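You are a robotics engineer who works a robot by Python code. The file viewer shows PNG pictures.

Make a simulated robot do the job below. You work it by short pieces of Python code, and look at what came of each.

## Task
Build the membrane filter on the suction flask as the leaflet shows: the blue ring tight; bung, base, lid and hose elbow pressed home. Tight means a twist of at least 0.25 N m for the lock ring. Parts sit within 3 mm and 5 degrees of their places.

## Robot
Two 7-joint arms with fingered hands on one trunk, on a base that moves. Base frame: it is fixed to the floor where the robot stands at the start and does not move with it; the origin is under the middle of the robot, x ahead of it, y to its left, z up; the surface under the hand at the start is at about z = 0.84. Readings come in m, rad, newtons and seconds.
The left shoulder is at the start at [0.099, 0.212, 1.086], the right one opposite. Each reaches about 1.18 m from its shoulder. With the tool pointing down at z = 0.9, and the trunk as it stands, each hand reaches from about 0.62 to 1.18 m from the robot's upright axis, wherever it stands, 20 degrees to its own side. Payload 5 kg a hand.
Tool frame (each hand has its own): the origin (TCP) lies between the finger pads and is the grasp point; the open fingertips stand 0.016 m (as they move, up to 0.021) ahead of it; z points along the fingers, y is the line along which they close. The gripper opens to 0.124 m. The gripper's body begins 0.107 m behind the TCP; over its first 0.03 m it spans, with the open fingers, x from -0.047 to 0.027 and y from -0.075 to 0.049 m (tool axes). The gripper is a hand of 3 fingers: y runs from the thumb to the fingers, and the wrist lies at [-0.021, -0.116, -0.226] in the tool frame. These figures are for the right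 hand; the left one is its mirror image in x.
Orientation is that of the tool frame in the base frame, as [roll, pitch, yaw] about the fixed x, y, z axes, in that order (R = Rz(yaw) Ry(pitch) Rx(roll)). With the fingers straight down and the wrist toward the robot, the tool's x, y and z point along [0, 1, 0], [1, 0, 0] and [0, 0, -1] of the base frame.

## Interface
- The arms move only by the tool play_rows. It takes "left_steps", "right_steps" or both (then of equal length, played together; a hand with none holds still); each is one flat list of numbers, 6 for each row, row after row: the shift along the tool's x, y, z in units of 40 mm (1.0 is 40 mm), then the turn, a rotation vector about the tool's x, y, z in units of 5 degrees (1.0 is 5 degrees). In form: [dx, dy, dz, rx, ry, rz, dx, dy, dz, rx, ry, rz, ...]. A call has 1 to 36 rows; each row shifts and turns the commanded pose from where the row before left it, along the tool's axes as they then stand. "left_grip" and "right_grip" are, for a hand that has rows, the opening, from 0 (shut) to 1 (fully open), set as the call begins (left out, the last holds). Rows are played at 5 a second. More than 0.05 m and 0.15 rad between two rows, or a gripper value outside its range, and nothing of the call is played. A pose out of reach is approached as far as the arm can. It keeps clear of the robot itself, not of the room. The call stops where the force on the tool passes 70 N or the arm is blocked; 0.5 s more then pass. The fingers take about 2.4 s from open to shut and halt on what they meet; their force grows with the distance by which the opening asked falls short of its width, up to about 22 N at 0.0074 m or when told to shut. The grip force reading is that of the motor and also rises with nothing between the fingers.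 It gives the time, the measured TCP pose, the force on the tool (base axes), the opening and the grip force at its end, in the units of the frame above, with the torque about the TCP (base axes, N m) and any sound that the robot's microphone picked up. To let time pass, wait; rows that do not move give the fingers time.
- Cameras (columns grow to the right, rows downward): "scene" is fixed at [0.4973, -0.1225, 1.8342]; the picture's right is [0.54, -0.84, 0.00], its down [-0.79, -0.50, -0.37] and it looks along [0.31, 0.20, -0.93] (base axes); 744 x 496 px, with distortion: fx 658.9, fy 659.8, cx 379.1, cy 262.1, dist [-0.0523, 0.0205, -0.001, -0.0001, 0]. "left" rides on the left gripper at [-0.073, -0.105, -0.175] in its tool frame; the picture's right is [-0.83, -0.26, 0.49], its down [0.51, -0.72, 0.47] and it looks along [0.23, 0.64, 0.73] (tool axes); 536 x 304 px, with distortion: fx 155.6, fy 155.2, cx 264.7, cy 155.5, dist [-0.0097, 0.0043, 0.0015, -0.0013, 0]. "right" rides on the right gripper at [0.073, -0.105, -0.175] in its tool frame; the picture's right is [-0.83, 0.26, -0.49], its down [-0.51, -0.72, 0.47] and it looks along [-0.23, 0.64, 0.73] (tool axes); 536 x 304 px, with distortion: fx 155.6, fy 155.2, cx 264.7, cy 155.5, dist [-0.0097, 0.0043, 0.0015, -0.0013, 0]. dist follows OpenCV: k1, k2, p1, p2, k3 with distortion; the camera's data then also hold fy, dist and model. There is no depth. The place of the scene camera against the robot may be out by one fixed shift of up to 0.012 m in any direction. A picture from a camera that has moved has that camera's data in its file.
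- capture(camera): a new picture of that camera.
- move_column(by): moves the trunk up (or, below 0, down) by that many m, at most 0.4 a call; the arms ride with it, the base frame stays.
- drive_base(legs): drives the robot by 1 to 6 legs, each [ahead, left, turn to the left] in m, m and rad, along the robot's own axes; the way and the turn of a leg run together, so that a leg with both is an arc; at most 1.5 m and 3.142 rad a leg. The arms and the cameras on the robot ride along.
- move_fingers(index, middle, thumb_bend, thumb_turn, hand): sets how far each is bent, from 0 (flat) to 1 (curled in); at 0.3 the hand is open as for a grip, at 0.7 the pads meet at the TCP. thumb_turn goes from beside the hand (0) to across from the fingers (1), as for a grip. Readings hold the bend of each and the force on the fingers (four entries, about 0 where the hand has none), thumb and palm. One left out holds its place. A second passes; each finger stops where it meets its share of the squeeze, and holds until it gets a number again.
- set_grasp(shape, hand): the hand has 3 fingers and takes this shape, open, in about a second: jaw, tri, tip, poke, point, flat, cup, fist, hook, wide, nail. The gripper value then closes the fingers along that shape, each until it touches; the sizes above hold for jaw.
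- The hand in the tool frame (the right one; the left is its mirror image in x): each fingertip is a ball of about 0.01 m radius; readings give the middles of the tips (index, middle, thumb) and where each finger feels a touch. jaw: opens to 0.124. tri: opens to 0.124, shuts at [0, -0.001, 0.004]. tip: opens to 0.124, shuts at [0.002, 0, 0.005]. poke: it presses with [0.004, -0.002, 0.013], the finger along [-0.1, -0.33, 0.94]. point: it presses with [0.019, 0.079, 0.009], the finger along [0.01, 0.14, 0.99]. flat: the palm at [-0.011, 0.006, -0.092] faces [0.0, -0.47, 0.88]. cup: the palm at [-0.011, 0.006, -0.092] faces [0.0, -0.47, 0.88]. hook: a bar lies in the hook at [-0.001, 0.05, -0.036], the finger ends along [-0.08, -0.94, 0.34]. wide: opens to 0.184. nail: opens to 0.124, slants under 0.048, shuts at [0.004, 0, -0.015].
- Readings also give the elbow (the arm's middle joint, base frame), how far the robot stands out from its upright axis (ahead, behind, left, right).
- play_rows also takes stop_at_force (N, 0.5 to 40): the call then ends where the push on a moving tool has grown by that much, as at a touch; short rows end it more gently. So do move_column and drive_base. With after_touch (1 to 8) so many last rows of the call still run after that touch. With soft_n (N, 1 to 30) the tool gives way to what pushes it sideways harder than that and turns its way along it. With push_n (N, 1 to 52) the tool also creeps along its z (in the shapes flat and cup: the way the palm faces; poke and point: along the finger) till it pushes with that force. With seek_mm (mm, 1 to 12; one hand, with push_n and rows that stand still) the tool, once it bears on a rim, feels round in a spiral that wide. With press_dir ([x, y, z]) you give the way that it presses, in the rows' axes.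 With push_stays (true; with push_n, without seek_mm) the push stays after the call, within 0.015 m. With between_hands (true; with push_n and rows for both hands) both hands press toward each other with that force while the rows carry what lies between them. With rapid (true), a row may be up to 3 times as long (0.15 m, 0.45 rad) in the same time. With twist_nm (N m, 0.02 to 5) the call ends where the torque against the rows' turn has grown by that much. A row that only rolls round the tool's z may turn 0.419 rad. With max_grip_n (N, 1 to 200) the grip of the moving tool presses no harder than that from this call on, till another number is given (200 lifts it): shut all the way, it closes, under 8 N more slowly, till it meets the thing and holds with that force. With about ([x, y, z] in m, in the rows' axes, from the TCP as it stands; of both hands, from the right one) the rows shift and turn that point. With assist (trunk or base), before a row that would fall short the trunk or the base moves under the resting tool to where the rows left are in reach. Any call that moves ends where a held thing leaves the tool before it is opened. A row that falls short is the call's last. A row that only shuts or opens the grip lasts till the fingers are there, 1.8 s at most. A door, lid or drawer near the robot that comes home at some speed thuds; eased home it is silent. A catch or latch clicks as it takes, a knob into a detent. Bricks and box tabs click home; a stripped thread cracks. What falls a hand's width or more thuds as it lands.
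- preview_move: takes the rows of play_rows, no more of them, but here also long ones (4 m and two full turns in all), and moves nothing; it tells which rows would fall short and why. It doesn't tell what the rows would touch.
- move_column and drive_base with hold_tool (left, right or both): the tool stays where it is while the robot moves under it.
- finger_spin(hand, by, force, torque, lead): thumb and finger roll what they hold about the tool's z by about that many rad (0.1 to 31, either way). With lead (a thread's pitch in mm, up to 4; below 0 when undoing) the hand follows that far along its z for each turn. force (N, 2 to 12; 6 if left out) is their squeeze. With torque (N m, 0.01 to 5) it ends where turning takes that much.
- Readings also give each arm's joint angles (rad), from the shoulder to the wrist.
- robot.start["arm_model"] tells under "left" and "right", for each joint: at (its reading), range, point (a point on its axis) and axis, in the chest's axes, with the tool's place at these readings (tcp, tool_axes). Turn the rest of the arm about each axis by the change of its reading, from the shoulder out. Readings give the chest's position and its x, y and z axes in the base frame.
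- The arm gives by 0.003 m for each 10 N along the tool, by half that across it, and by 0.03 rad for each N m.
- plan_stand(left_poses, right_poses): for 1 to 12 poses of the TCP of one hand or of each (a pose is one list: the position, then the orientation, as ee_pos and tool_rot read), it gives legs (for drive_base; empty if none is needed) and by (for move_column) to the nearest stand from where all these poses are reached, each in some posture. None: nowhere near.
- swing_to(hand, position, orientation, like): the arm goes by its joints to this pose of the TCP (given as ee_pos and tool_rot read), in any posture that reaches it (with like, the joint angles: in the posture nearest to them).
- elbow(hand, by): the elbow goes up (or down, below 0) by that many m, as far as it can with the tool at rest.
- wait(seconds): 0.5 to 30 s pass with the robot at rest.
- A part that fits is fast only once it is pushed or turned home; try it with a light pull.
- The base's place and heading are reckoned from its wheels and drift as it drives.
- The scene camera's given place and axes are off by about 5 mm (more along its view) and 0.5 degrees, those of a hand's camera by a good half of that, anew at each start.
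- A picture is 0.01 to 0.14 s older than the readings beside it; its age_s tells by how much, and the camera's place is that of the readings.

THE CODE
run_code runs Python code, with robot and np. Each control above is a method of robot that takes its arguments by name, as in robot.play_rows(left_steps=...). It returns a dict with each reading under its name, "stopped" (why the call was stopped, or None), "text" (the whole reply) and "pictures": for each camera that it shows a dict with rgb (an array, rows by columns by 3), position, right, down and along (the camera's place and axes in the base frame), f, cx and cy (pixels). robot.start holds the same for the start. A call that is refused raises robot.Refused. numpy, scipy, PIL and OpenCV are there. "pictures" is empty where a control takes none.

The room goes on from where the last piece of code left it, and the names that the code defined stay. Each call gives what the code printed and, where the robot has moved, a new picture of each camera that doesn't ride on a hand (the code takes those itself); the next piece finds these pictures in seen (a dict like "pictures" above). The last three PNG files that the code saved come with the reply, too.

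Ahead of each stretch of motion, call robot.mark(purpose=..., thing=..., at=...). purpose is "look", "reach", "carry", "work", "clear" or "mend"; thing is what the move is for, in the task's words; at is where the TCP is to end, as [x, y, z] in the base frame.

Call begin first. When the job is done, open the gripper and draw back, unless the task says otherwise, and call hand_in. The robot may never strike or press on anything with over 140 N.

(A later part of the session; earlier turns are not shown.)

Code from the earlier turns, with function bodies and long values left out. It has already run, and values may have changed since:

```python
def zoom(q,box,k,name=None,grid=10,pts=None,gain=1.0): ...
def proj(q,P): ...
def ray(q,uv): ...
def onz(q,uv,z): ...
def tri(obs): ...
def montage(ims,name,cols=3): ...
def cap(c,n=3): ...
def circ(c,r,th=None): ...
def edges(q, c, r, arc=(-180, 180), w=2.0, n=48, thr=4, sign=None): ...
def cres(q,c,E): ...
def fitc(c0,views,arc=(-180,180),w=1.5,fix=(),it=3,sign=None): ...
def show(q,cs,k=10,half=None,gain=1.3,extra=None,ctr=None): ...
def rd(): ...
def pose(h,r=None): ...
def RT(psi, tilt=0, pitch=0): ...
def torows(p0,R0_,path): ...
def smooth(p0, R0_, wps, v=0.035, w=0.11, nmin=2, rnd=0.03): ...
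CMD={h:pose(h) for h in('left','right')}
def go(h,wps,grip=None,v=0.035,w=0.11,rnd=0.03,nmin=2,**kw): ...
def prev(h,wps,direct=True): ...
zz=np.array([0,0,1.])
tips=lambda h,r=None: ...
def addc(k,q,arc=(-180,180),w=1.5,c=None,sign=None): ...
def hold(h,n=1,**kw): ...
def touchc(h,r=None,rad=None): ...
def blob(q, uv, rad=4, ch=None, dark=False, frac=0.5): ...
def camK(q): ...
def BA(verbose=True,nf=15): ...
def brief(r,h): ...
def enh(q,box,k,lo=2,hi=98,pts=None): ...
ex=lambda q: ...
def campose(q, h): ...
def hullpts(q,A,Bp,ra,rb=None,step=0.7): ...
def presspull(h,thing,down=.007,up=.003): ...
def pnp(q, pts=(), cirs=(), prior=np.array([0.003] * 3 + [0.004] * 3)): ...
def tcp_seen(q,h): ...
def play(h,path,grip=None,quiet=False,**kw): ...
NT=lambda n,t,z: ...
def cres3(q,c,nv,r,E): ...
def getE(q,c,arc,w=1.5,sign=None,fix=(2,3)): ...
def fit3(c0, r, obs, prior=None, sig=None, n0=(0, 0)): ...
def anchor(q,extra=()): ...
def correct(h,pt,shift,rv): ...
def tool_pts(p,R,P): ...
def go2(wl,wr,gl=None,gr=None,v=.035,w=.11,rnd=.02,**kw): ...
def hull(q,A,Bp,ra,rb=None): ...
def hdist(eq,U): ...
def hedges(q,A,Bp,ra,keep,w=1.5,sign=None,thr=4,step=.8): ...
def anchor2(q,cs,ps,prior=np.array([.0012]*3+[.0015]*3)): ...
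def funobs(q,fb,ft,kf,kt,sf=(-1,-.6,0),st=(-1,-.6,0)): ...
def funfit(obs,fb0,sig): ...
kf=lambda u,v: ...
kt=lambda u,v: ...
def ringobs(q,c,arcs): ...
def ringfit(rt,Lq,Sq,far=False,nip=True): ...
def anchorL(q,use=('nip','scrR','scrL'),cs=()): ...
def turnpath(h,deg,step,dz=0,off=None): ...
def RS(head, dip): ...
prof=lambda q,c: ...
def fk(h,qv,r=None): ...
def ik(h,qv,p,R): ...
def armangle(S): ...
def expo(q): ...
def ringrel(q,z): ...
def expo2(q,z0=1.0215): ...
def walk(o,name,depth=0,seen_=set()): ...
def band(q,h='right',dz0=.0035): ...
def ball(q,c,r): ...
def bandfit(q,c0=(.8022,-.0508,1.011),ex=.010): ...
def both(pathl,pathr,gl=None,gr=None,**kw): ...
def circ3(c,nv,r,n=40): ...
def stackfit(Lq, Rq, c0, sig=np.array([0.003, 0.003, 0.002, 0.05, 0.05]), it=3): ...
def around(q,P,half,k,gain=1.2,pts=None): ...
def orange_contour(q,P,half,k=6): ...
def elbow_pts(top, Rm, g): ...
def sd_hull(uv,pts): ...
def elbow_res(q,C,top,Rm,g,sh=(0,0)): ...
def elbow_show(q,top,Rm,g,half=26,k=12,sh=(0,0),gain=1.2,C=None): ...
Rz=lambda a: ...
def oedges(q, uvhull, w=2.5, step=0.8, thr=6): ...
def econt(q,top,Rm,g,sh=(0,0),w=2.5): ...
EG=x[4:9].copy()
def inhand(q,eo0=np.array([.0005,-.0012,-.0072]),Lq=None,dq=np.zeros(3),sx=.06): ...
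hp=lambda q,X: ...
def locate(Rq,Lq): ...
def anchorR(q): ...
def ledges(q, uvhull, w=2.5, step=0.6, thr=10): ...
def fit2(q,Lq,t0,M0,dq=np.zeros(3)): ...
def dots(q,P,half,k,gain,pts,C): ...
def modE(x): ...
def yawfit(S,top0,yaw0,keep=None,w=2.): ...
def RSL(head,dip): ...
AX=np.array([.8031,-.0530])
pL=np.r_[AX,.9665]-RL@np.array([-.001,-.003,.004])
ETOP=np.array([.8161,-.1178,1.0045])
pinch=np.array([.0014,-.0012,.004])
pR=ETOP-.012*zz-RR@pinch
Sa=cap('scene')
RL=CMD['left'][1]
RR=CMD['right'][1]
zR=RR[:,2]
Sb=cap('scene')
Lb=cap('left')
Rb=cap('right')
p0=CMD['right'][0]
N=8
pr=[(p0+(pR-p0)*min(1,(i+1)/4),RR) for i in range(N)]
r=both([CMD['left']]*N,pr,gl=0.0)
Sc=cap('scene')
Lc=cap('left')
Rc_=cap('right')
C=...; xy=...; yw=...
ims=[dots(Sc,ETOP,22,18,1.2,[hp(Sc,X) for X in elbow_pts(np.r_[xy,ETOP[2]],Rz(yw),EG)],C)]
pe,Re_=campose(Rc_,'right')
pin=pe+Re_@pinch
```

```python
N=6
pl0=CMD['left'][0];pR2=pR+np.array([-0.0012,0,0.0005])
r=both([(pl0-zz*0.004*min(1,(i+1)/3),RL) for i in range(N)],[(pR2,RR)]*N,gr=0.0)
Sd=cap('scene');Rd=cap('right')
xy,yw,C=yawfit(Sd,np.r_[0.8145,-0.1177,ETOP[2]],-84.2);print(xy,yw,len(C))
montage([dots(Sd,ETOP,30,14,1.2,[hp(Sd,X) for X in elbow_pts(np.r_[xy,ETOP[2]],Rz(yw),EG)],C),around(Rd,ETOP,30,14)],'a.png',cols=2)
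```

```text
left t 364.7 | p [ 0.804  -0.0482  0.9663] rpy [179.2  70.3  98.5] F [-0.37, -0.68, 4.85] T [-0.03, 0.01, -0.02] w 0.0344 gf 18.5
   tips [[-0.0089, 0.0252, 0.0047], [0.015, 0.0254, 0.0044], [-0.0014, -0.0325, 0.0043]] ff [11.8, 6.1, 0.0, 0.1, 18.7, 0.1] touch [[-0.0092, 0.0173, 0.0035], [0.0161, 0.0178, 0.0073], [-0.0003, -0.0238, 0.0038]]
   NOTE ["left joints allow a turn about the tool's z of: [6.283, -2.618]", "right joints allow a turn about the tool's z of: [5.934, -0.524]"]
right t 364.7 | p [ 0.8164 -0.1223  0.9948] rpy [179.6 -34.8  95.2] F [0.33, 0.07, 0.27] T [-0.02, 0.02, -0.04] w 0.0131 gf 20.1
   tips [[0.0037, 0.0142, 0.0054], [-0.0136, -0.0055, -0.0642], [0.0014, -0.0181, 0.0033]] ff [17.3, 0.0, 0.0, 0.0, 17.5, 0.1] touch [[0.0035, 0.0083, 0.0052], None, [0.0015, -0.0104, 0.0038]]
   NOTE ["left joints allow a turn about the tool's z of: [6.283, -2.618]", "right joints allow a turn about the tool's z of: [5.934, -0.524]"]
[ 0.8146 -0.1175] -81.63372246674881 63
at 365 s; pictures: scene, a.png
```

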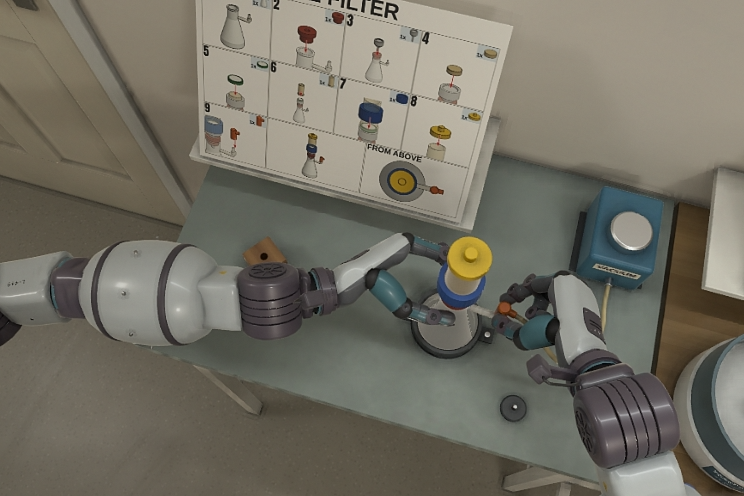

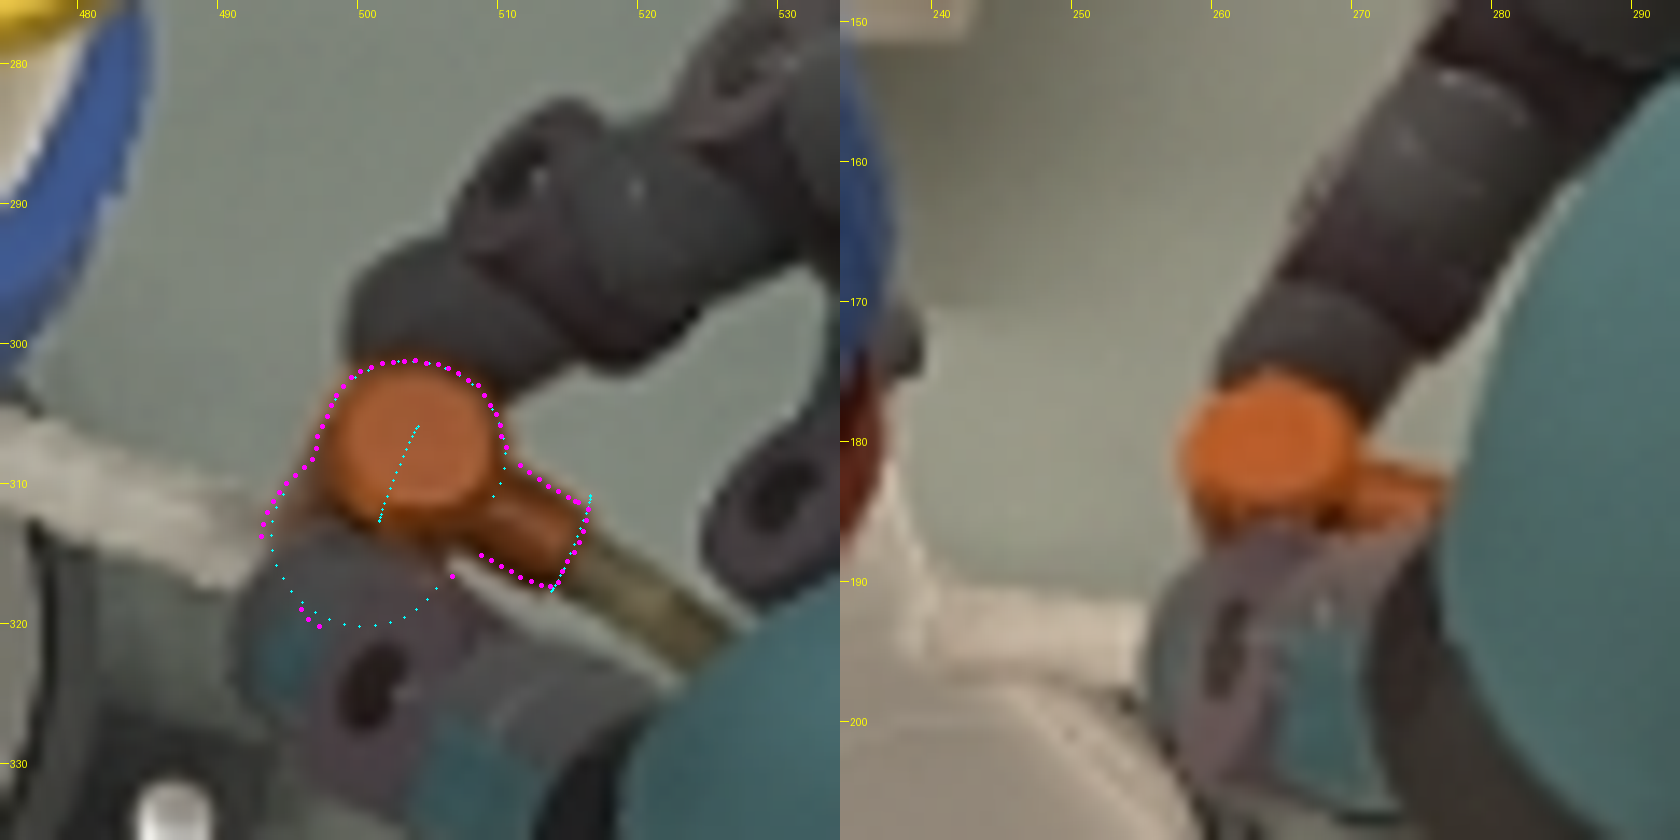

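```python
def keepf(S,top):
    u0,v0=proj(S,top)[0]
    return lambda C:~((C[:,1]>v0+3)&(C[:,0]<u0+3.5))
def ymeas(S,top,y0):
    xy=top[:2];yw=y0
    for k in range(2):
        t=np.r_[xy,top[2]];xy,yw,C=yawfit(S,t,yw,keep=keepf(S,t))
    return np.r_[xy,top[2]],yw,C
for S in (Sa,Sb,Sc,Sd):
    t,yw,C=ymeas(S,np.r_[0.8146,-0.1176,ETOP[2]],-84);print(t,round(yw,2),len(C))
robot.mark(purpose='mend',thing='hose elbow',at=[float(x) for x in pR2])
off=np.array([0.0025,-0.001,0.0045])
pth=turnpath('right',-8,2,off=off)
r=play('right',pth+[pth[-1]]*2)
brief(r,'left')
Se=cap('scene');Re2=cap('right')
t,yw,C=ymeas(Se,np.r_[0.8146,-0.1176,ETOP[2]],-82);print(t,round(yw,2),len(C))
montage([dots(Se,ETOP,30,14,1.2,[hp(Se,X) for X in elbow_pts(t,Rz(yw),EG)],C),around(Re2,ETOP,30,14)],'a.png',cols=2)
```

```text
[ 0.8158 -0.1177  1.0045] -85.37 55
[ 0.8157 -0.1178  1.0045] -84.32 53
[ 0.8145 -0.1179  1.0045] -83.48 54
[ 0.8148 -0.1175  1.0045] -82.15 54
right t 366.2 | p [ 0.8175 -0.1219  0.9956] rpy [179.5 -34.7 103.2] F [0.75, -1.32, -0.2] T [-0.02, 0.0, -0.06] w 0.0133 gf 20.2
   tips [[0.0051, 0.0134, 0.0053], [-0.0132, -0.0036, -0.0716], [0.0014, -0.0181, 0.0033]] ff [18.2, 0.0, 0.1, 0.0, 18.0, 0.1] touch [[0.0032, 0.0067, 0.0052], None, [0.0008, -0.009, 0.0039]]
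   NOTE ["right joints allow a turn about the tool's z of: [5.934, -0.349]", 'heard: pop']
left t 366.2 | p [ 0.8043 -0.0477  0.9663] rpy [179.2  70.3  98.7] F [-0.74, 0.34, 4.76] T [0.01, -0.03, -0.02] w 0.0339 gf 18.0
   tips [[-0.0089, 0.0252, 0.0047], [0.015, 0.0254, 0.0044], [-0.0014, -0.0325, 0.0043]] ff [12.1, 6.3, 0.0, 0.0, 18.4, 0.0] touch [[-0.0091, 0.0177, 0.0038], [0.0156, 0.0176, 0.0068], [-0.0003, -0.0247, 0.0037]]
   NOTE ["right joints allow a turn about the tool's z of: [5.934, -0.349]", 'heard: pop']
[ 0.8157 -0.1173  1.0045] -78.07 52
at 366 s; pictures: scene, a.png
```

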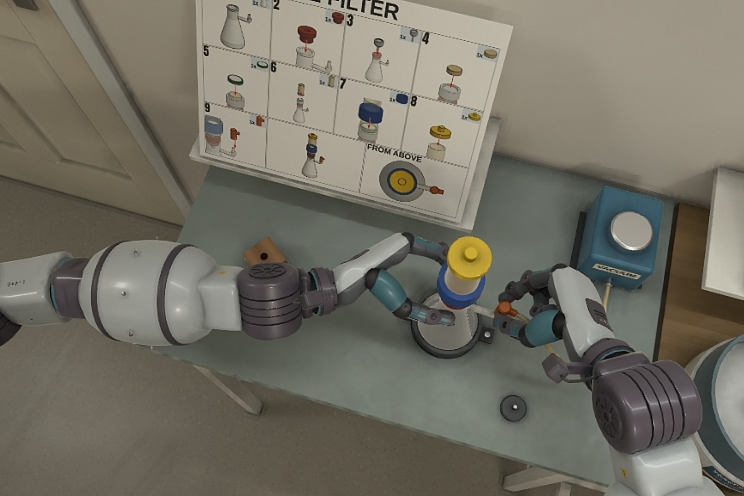

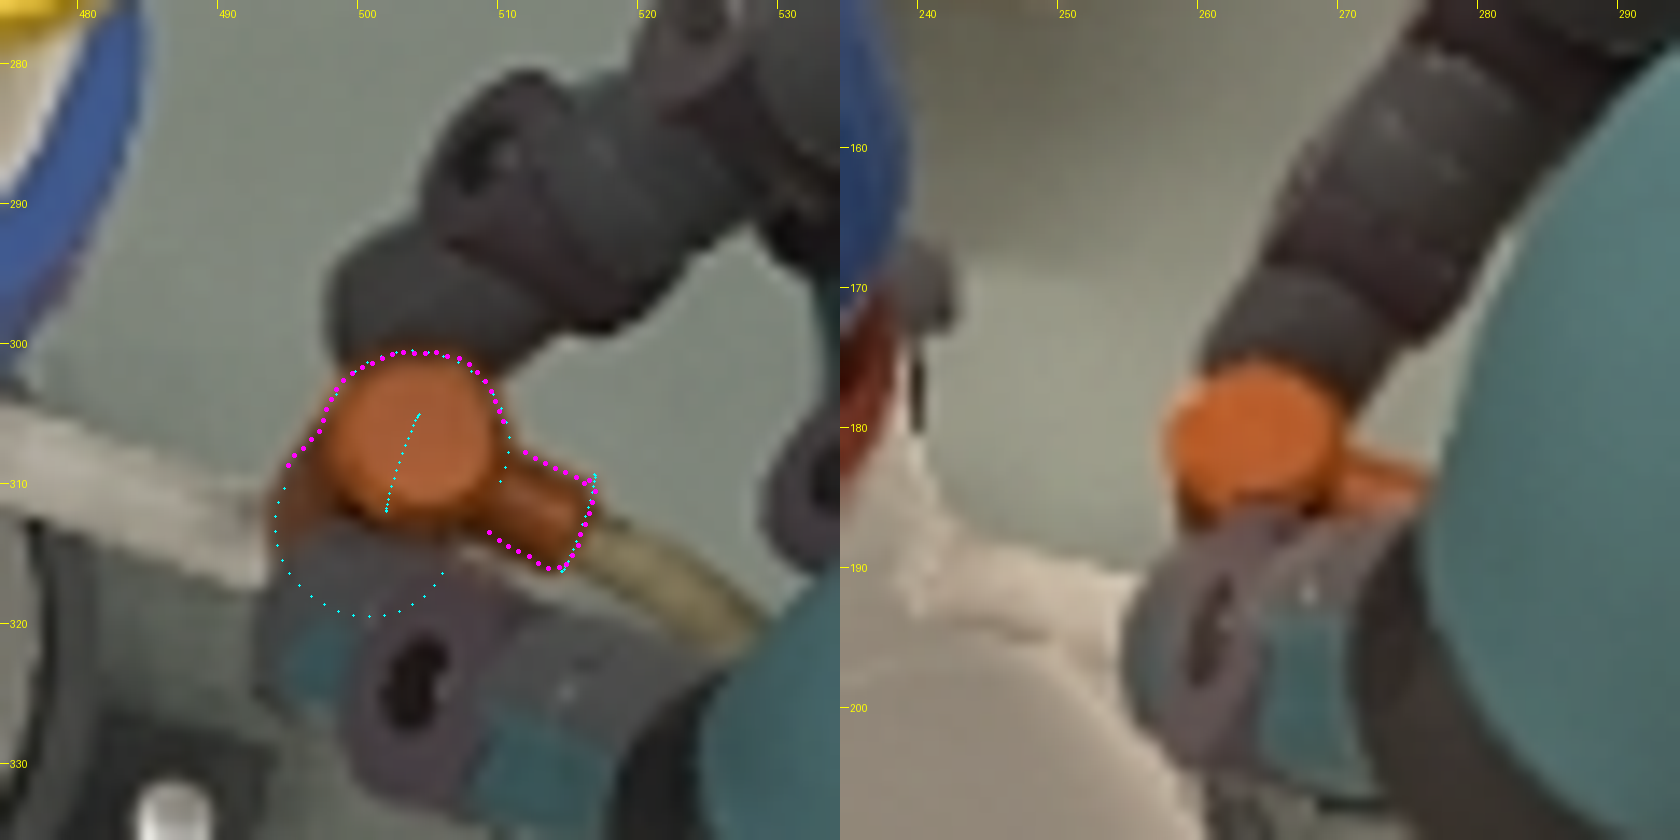

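```python
pth=turnpath('right',-2,2,off=off)
p,R=pth[-1]
pth+= [(p-zz*0.001*(i+1),R) for i in range(6)]
r=play('right',pth+[pth[-1]]*2,stop_at_force=10)
brief(r,'left')
Sf=cap('scene');Rf=cap('right')
t,yw,C=ymeas(Sf,np.r_[0.8156,-0.1173,ETOP[2]],-77);print(t,round(yw,2),len(C))
montage([dots(Sf,ETOP,30,14,1.2,[hp(Sf,X) for X in elbow_pts(t,Rz(yw),EG)],C),around(Rf,ETOP,30,14)],'a.png',cols=2)
```

```text
right t 368.2 | p [ 0.8173 -0.121   0.9928] rpy [179.4 -34.9 105.5] F [1.93, 0.11, 8.53] T [0.01, 0.05, -0.07] w 0.0134 gf 20.6
   tips [[0.0051, 0.0134, 0.0053], [-0.0132, -0.0036, -0.0716], [0.0025, -0.0182, 0.0031]] ff [20.4, 0.0, 0.0, 0.1, 18.9, 0.0] touch [[0.0032, 0.007, 0.0048], None, [0.0005, -0.0107, 0.0036]]
   NOTE ["right joints allow a turn about the tool's z of: [6.109, -0.349]", 'heard: snap']
left t 368.2 | p [ 0.8039 -0.0478  0.9664] rpy [179.2  70.3  98.7] F [0.68, -0.55, 4.5] T [-0.01, 0.0, -0.02] w 0.034 gf 18.3
   tips [[-0.0089, 0.0252, 0.0047], [0.015, 0.0254, 0.0044], [-0.0004, -0.0325, 0.0039]] ff [12.2, 6.5, 0.0, 0.0, 17.9, 0.0] touch [[-0.0092, 0.0175, 0.004], [0.0161, 0.0176, 0.0072], [-0.0007, -0.0236, 0.0036]]
   NOTE ["right joints allow a turn about the tool's z of: [6.109, -0.349]", 'heard: snap']
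[ 0.8148 -0.1173  1.0045] -75.06 52
at 368 s; pictures: scene, a.png
```

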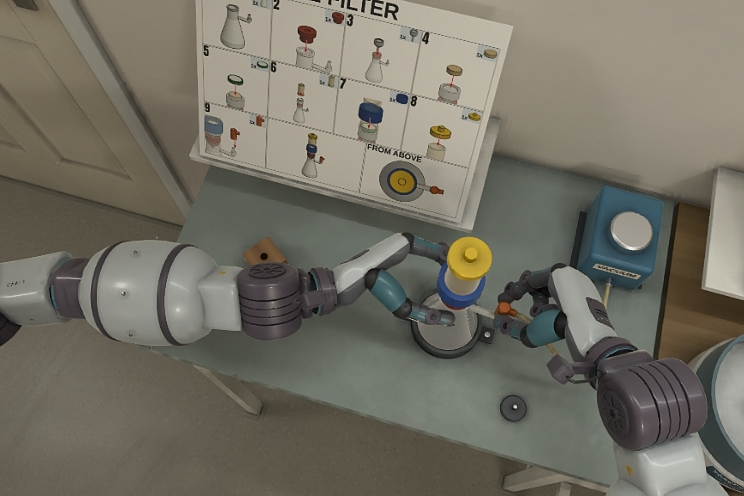

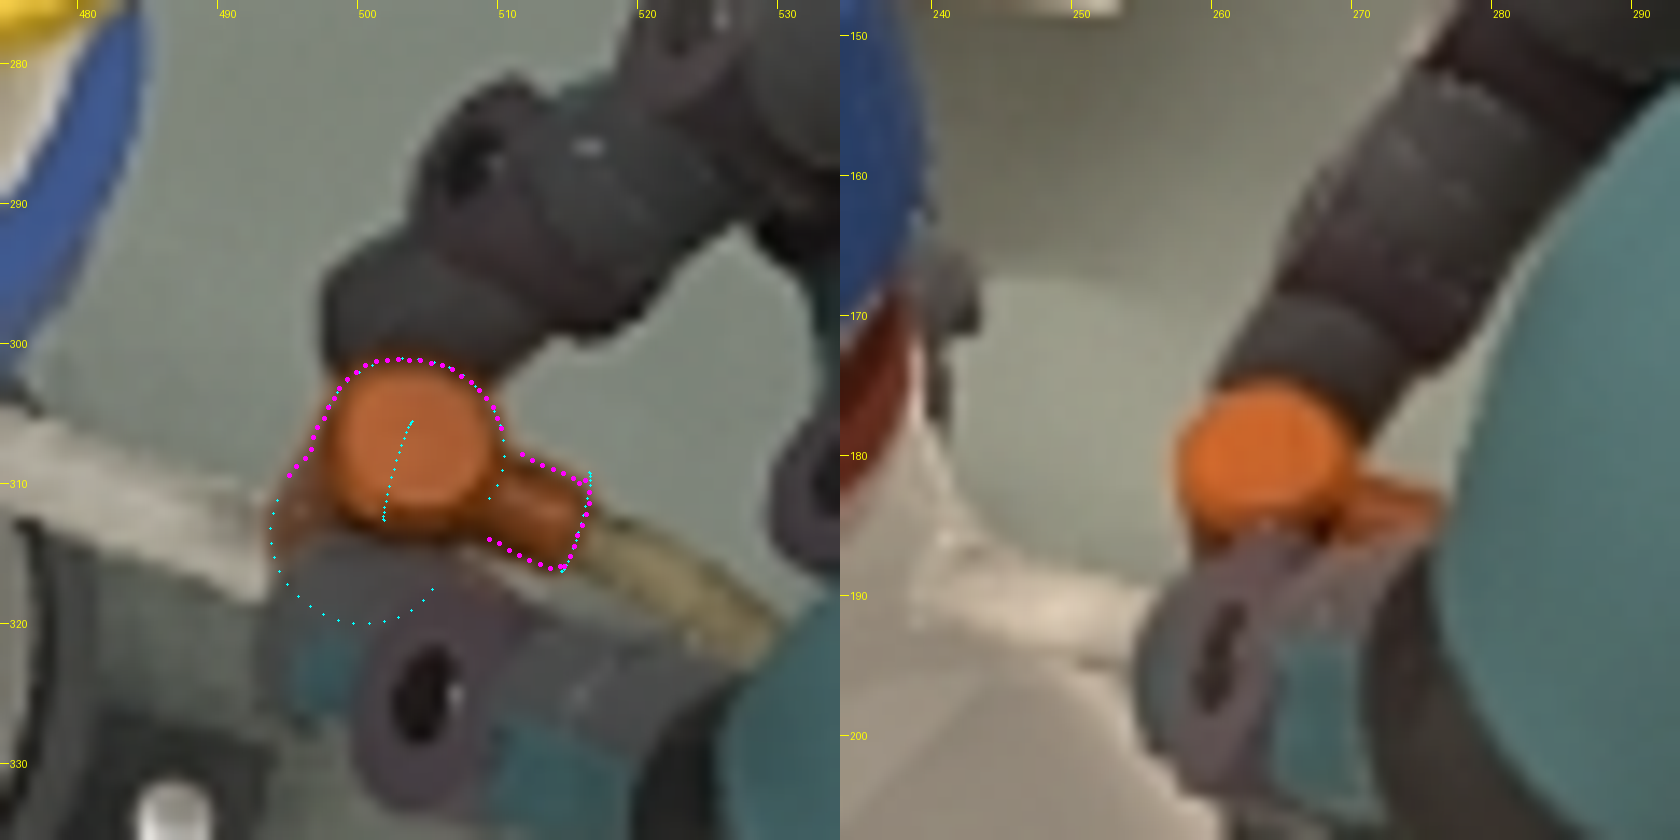

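```python
robot.mark(purpose='work',thing='hose elbow',at=[float(x) for x in CMD['right'][0]+zz*0.008])
p,R=CMD['right'];pdn=p.copy()
pth=[(p+zz*0.0017*(i+1)+np.array([0.0007,0,0])*min(1,(i+1)/3),R) for i in range(5)]
r=play('right',pth+[pth[-1]]*3)
brief(r,'left')
```

```text
right t 369.9 | p [ 0.8192 -0.1206  0.995 ] rpy [179.7 -34.8 105.4] F [-0.68, 0.26, -3.46] T [-0.01, -0.01, 0.0] w 0.0119 gf 20.2
   tips [[0.0035, 0.0143, 0.0046], [-0.0132, -0.0036, -0.0716], [0.0, -0.0173, 0.0028]] ff [16.4, 0.0, 0.1, 0.1, 16.8, 0.0] touch [[0.0022, 0.0082, 0.0049], None, [0.0009, -0.0105, 0.0038]]
   NOTE ["right joints allow a turn about the tool's z of: [6.109, -0.349]"]
left t 369.9 | p [ 0.8045 -0.0477  0.9663] rpy [179.2  70.3  98.7] F [-0.47, -0.24, 4.71] T [0.04, -0.02, -0.06] w 0.034 gf 18.1
   tips [[-0.0089, 0.0252, 0.0047], [0.015, 0.0254, 0.0044], [-0.0004, -0.0325, 0.0039]] ff [11.8, 6.4, 0.1, 0.1, 18.3, 0.0] touch [[-0.0084, 0.0185, 0.0044], [0.0159, 0.0175, 0.0066], [-0.0009, -0.023, 0.0044]]
   NOTE ["right joints allow a turn about the tool's z of: [6.109, -0.349]"]
at 370 s; pictures: scene
```

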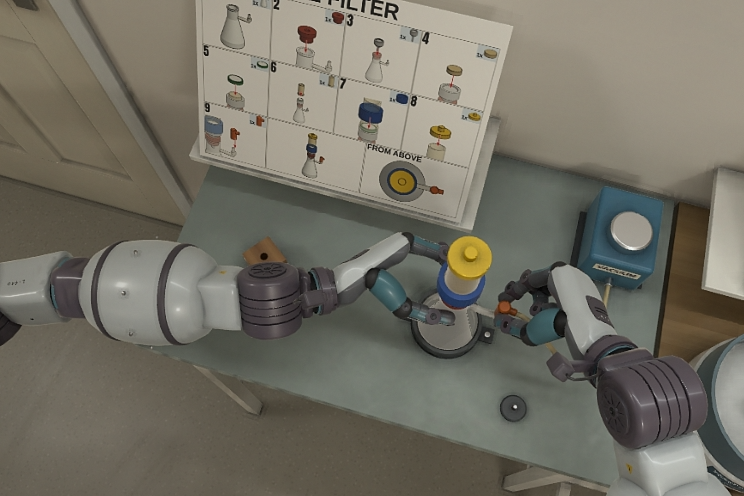

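```python
p,R=CMD['right']
pn=p-zz*0.0026+np.array([-0.0003,0,0])
robot.mark(purpose='clear',thing='hose elbow',at=[float(x) for x in pn-R[:,2]*0.05])
r=play('right',[(pn,R)]*1,quiet=True)
pth=[(pn,R)]*4+[(pn-R[:,2]*d,R) for d in (0.004,0.012,0.024,0.038,0.05)]
r=play('right',pth,grip=0.32)
Sg=cap('scene',5);Rg=cap('right')
xy,yw,C=yawfit(Sg,np.r_[0.8148,-0.1175,ETOP[2]],-77.5)
xy,yw,C=yawfit(Sg,np.r_[xy,ETOP[2]],yw);t=np.r_[xy,ETOP[2]];print(t,yw,len(C))
print(ymeas(Sg,t,yw)[:2])
montage([dots(Sg,ETOP,40,11,1.2,[hp(Sg,X) for X in elbow_pts(t,Rz(yw),EG)],C),around(Rg,ETOP,40,11)],'a.png',cols=2)
```

```text
right t 373.7 | p [ 0.8269 -0.1489  1.0355] rpy [179.6 -34.8 105.3] F [0.4, -0.8, -0.2] T [-0.01, 0.02, 0.01] w 0.041 gf 0.0
   tips [[0.0017, 0.0298, 0.0046], [-0.0132, -0.0039, -0.0572], [0.0002, -0.0305, 0.0037]] ff [0.0, 0.0, 0.0, 0.1, 0.1, 0.0] touch None
   NOTE ["right joints allow a turn about the tool's z of: [2.793, -0.349]"]
[ 0.8155 -0.1171  1.0045] -77.38301131884572 81
(array([ 0.8155, -0.1171,  1.0045]), np.float64(-77.60283180679627))
at 374 s; pictures: scene, a.png
```

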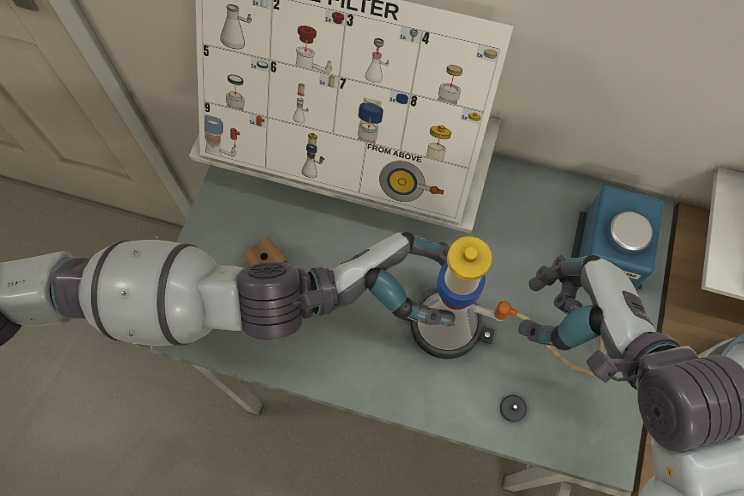

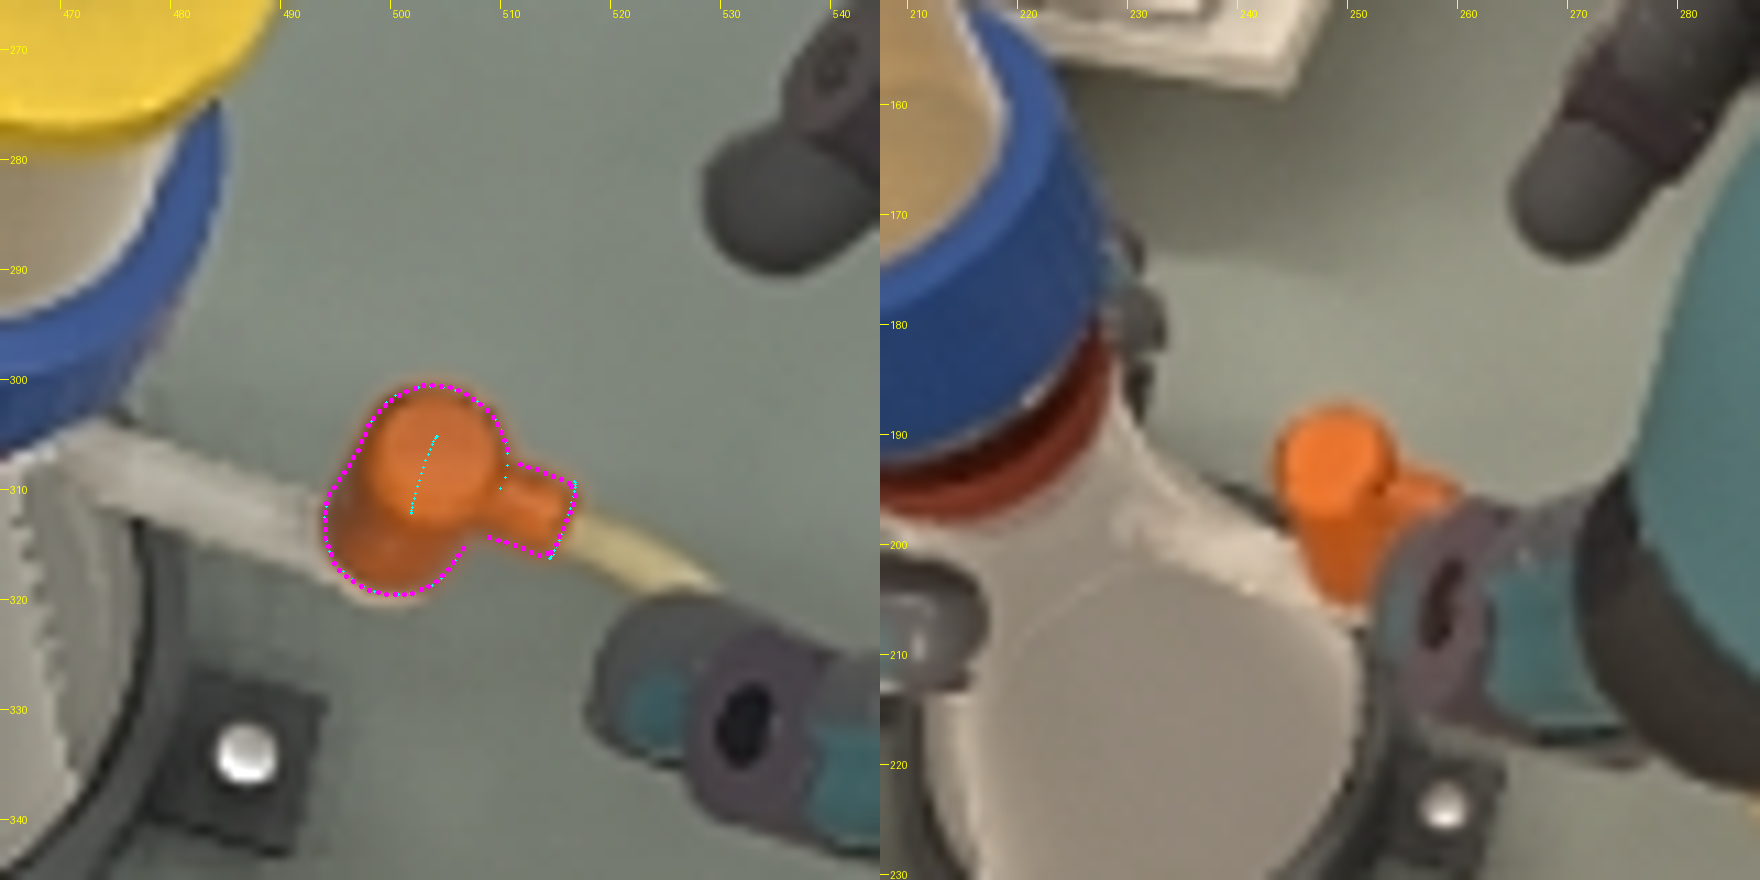

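```python
pl,Rl=CMD['left'];pr_,Rr=CMD['right']
endL=pL-Rl[:,2]*0.19+np.array([-0.03,0,0.02]);endR=pr_-Rr[:,2]*0.08+np.array([-0.04,-0.03,0.0])
print(endL,endR)
robot.mark(purpose='clear',thing='flask',at=[float(x) for x in endL])
pu=pl+zz*0.003
r=play('left',[(pu,Rl)],quiet=True)
PL=[(pu,Rl)]*6+smooth(pu,Rl,[(pu-Rl[:,2]*0.09,Rl),(endL,Rl)],0.025,0.11,2,0.03)
PR=smooth(pr_,Rr,[(endR,Rr)],0.025,0.11,len(PL),0.03)
print(len(PL),len(PR))
r=both(PL,PR,gl=0.7,gr=0.7)
Sh=cap('scene',5);Lh=cap('left');Rh=cap('right')
montage([around(Sh,np.r_[0.81,-0.075,0.99],80,6),around(Lh,np.r_[AX[:2],0.99],60,8),around(Rh,np.r_[0.81,-0.075,0.99],60,8)],'a.png',cols=2)
```

```text
[0.7443 0.1274 1.0519] [ 0.7975 -0.2226  1.1019]
18 18
left t 378.3 | p [0.744  0.1263 1.0521] rpy [179.6  70.2  99.2] F [0.0, 0.5, 0.0] T [-0.02, 0.01, 0.01] w 0.0891 gf 0.1
   tips [[-0.0083, 0.0535, 0.0045], [0.0157, 0.0529, 0.0053], [-0.0002, -0.0537, 0.0034]] ff [0.1, 0.0, 0.1, 0.1, 0.0, 0.0] touch None
   NOTE ["left joints allow a turn about the tool's z of: [6.283, -2.618]", "right joints allow a turn about the tool's z of: [2.618, -0.349]"]
right t 378.3 | p [ 0.798  -0.2233  1.0996] rpy [179.5 -34.9 105.4] F [0.9, 0.7, 0.0] T [0.02, 0.06, -0.02] w 0.0888 gf 0.1
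   tips [[0.0002, 0.0518, 0.0054], [-0.0132, -0.0039, -0.0572], [-0.0001, -0.0544, 0.0047]] ff [0.0, 0.1, 0.0, 0.0, 0.0, 0.0] touch None
   NOTE ["left joints allow a turn about the tool's z of: [6.283, -2.618]", "right joints allow a turn about the tool's z of: [2.618, -0.349]"]
at 378 s; pictures: scene, a.png
```

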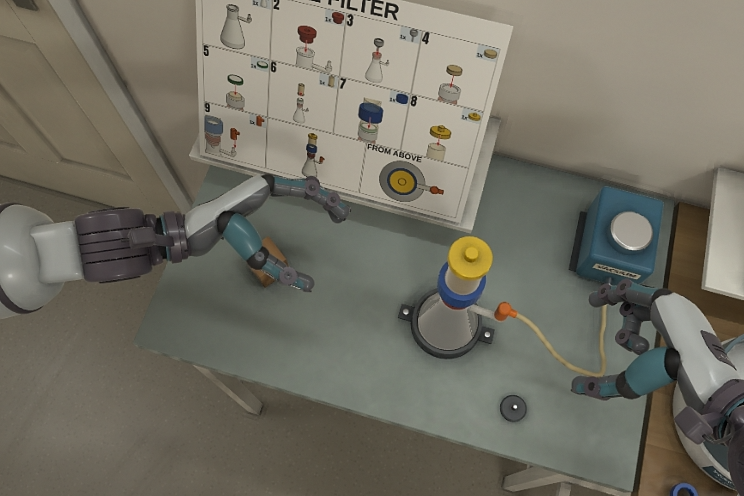

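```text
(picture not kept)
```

```python
xy,yw,C=yawfit(Sh,np.r_[0.8152,-0.1175,ETOP[2]],-77.5)
xy,yw,C=yawfit(Sh,np.r_[xy,ETOP[2]],yw);print('elbow',xy,yw)
def cen(S,kind):
    a=S['rgb'].astype(float)[225:330,425:525]
    R_,G_,B_=a[...,0],a[...,1],a[...,2]
    m={'lid':np.clip(((R_+G_)/2-B_-45)/25,0,1)*(G_>0.72*R_),'ring':np.clip((B_-R_-12)/15,0,1),'bung':np.clip((R_-G_-20)/15,0,1)*(np.arange(425,525)[None]<475)*(np.arange(225,330)[:,None]>292)}[kind]
    Y,X=np.mgrid[225:330,425:525];return np.array([(m*X).sum(),(m*Y).sum()])/m.sum(),m.sum().round()
for k in('lid','ring','bung'):print(k,cen(Sa,k),cen(Sh,k))
print('side arm azimuth',np.degrees(np.arctan2(xy[1]-AX[1],xy[0]-AX[0])))
cs=[(AX[0],AX[1],1.127,0.0256),(AX[0],AX[1],1.0508,0.030),(AX[0],AX[1],1.021,0.030)]
ex=lambda q:[hp(q,X) for X in elbow_pts(np.r_[xy,ETOP[2]],Rz(yw),EG)]
montage([show(q,cs,k=None,half=h,extra=ex(q)) for q,h in((Sh,60),(Lh,45),(Rh,50))],'a.png',cols=3)
```

```text
elbow [ 0.8143 -0.118 ] -78.21010568995388
lid (array([469.6327, 257.808 ]), np.float64(1571.0)) (array([469.7281, 258.0279]), np.float64(1577.0))
ring (array([458.1007, 291.5185]), np.float64(770.0)) (array([457.5929, 291.2113]), np.float64(761.0))
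bung (array([452.1118, 307.0311]), np.float64(21.0)) (array([451.5864, 306.7592]), np.float64(24.0))
side arm azimuth -80.2427964853064
at 378 s; pictures: a.png
```

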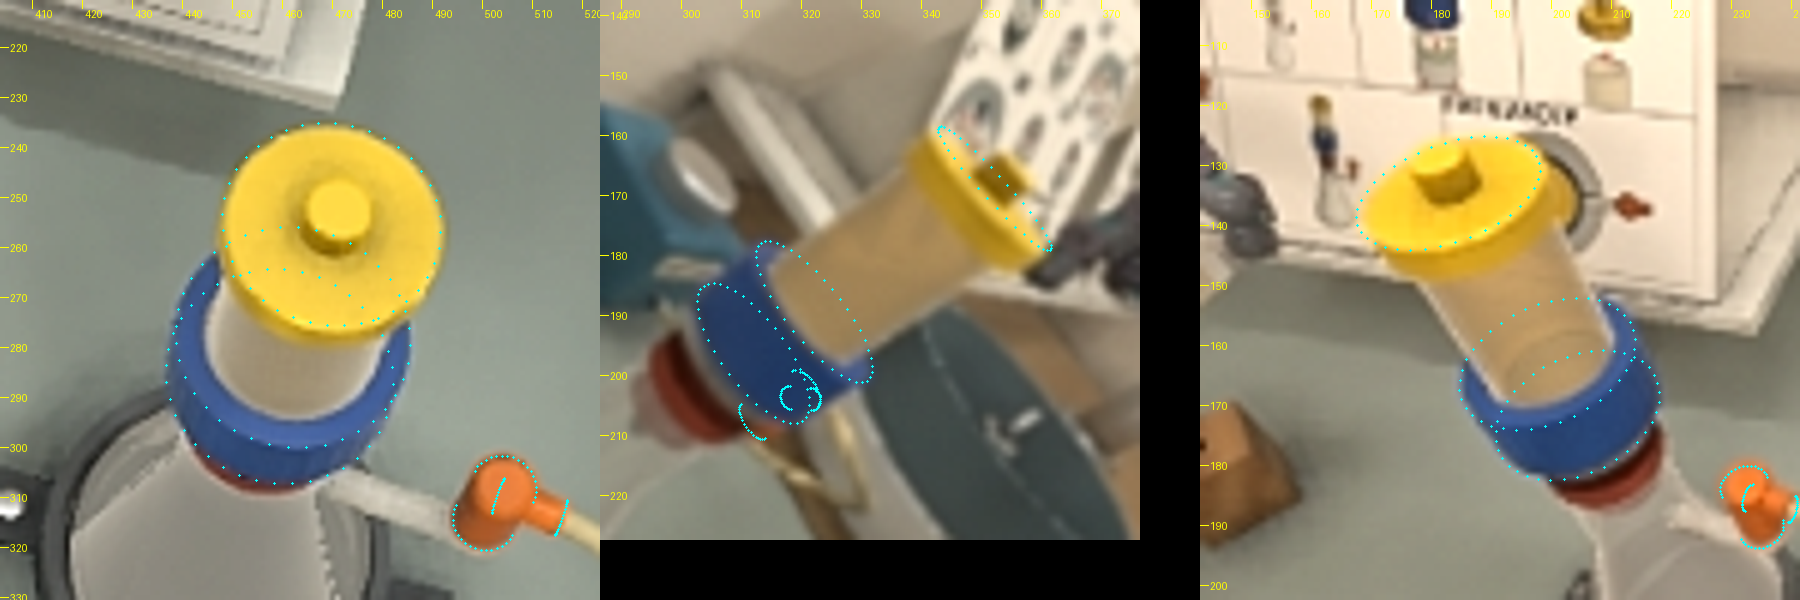

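Request:
hand_in()

```text
Handed in.
```

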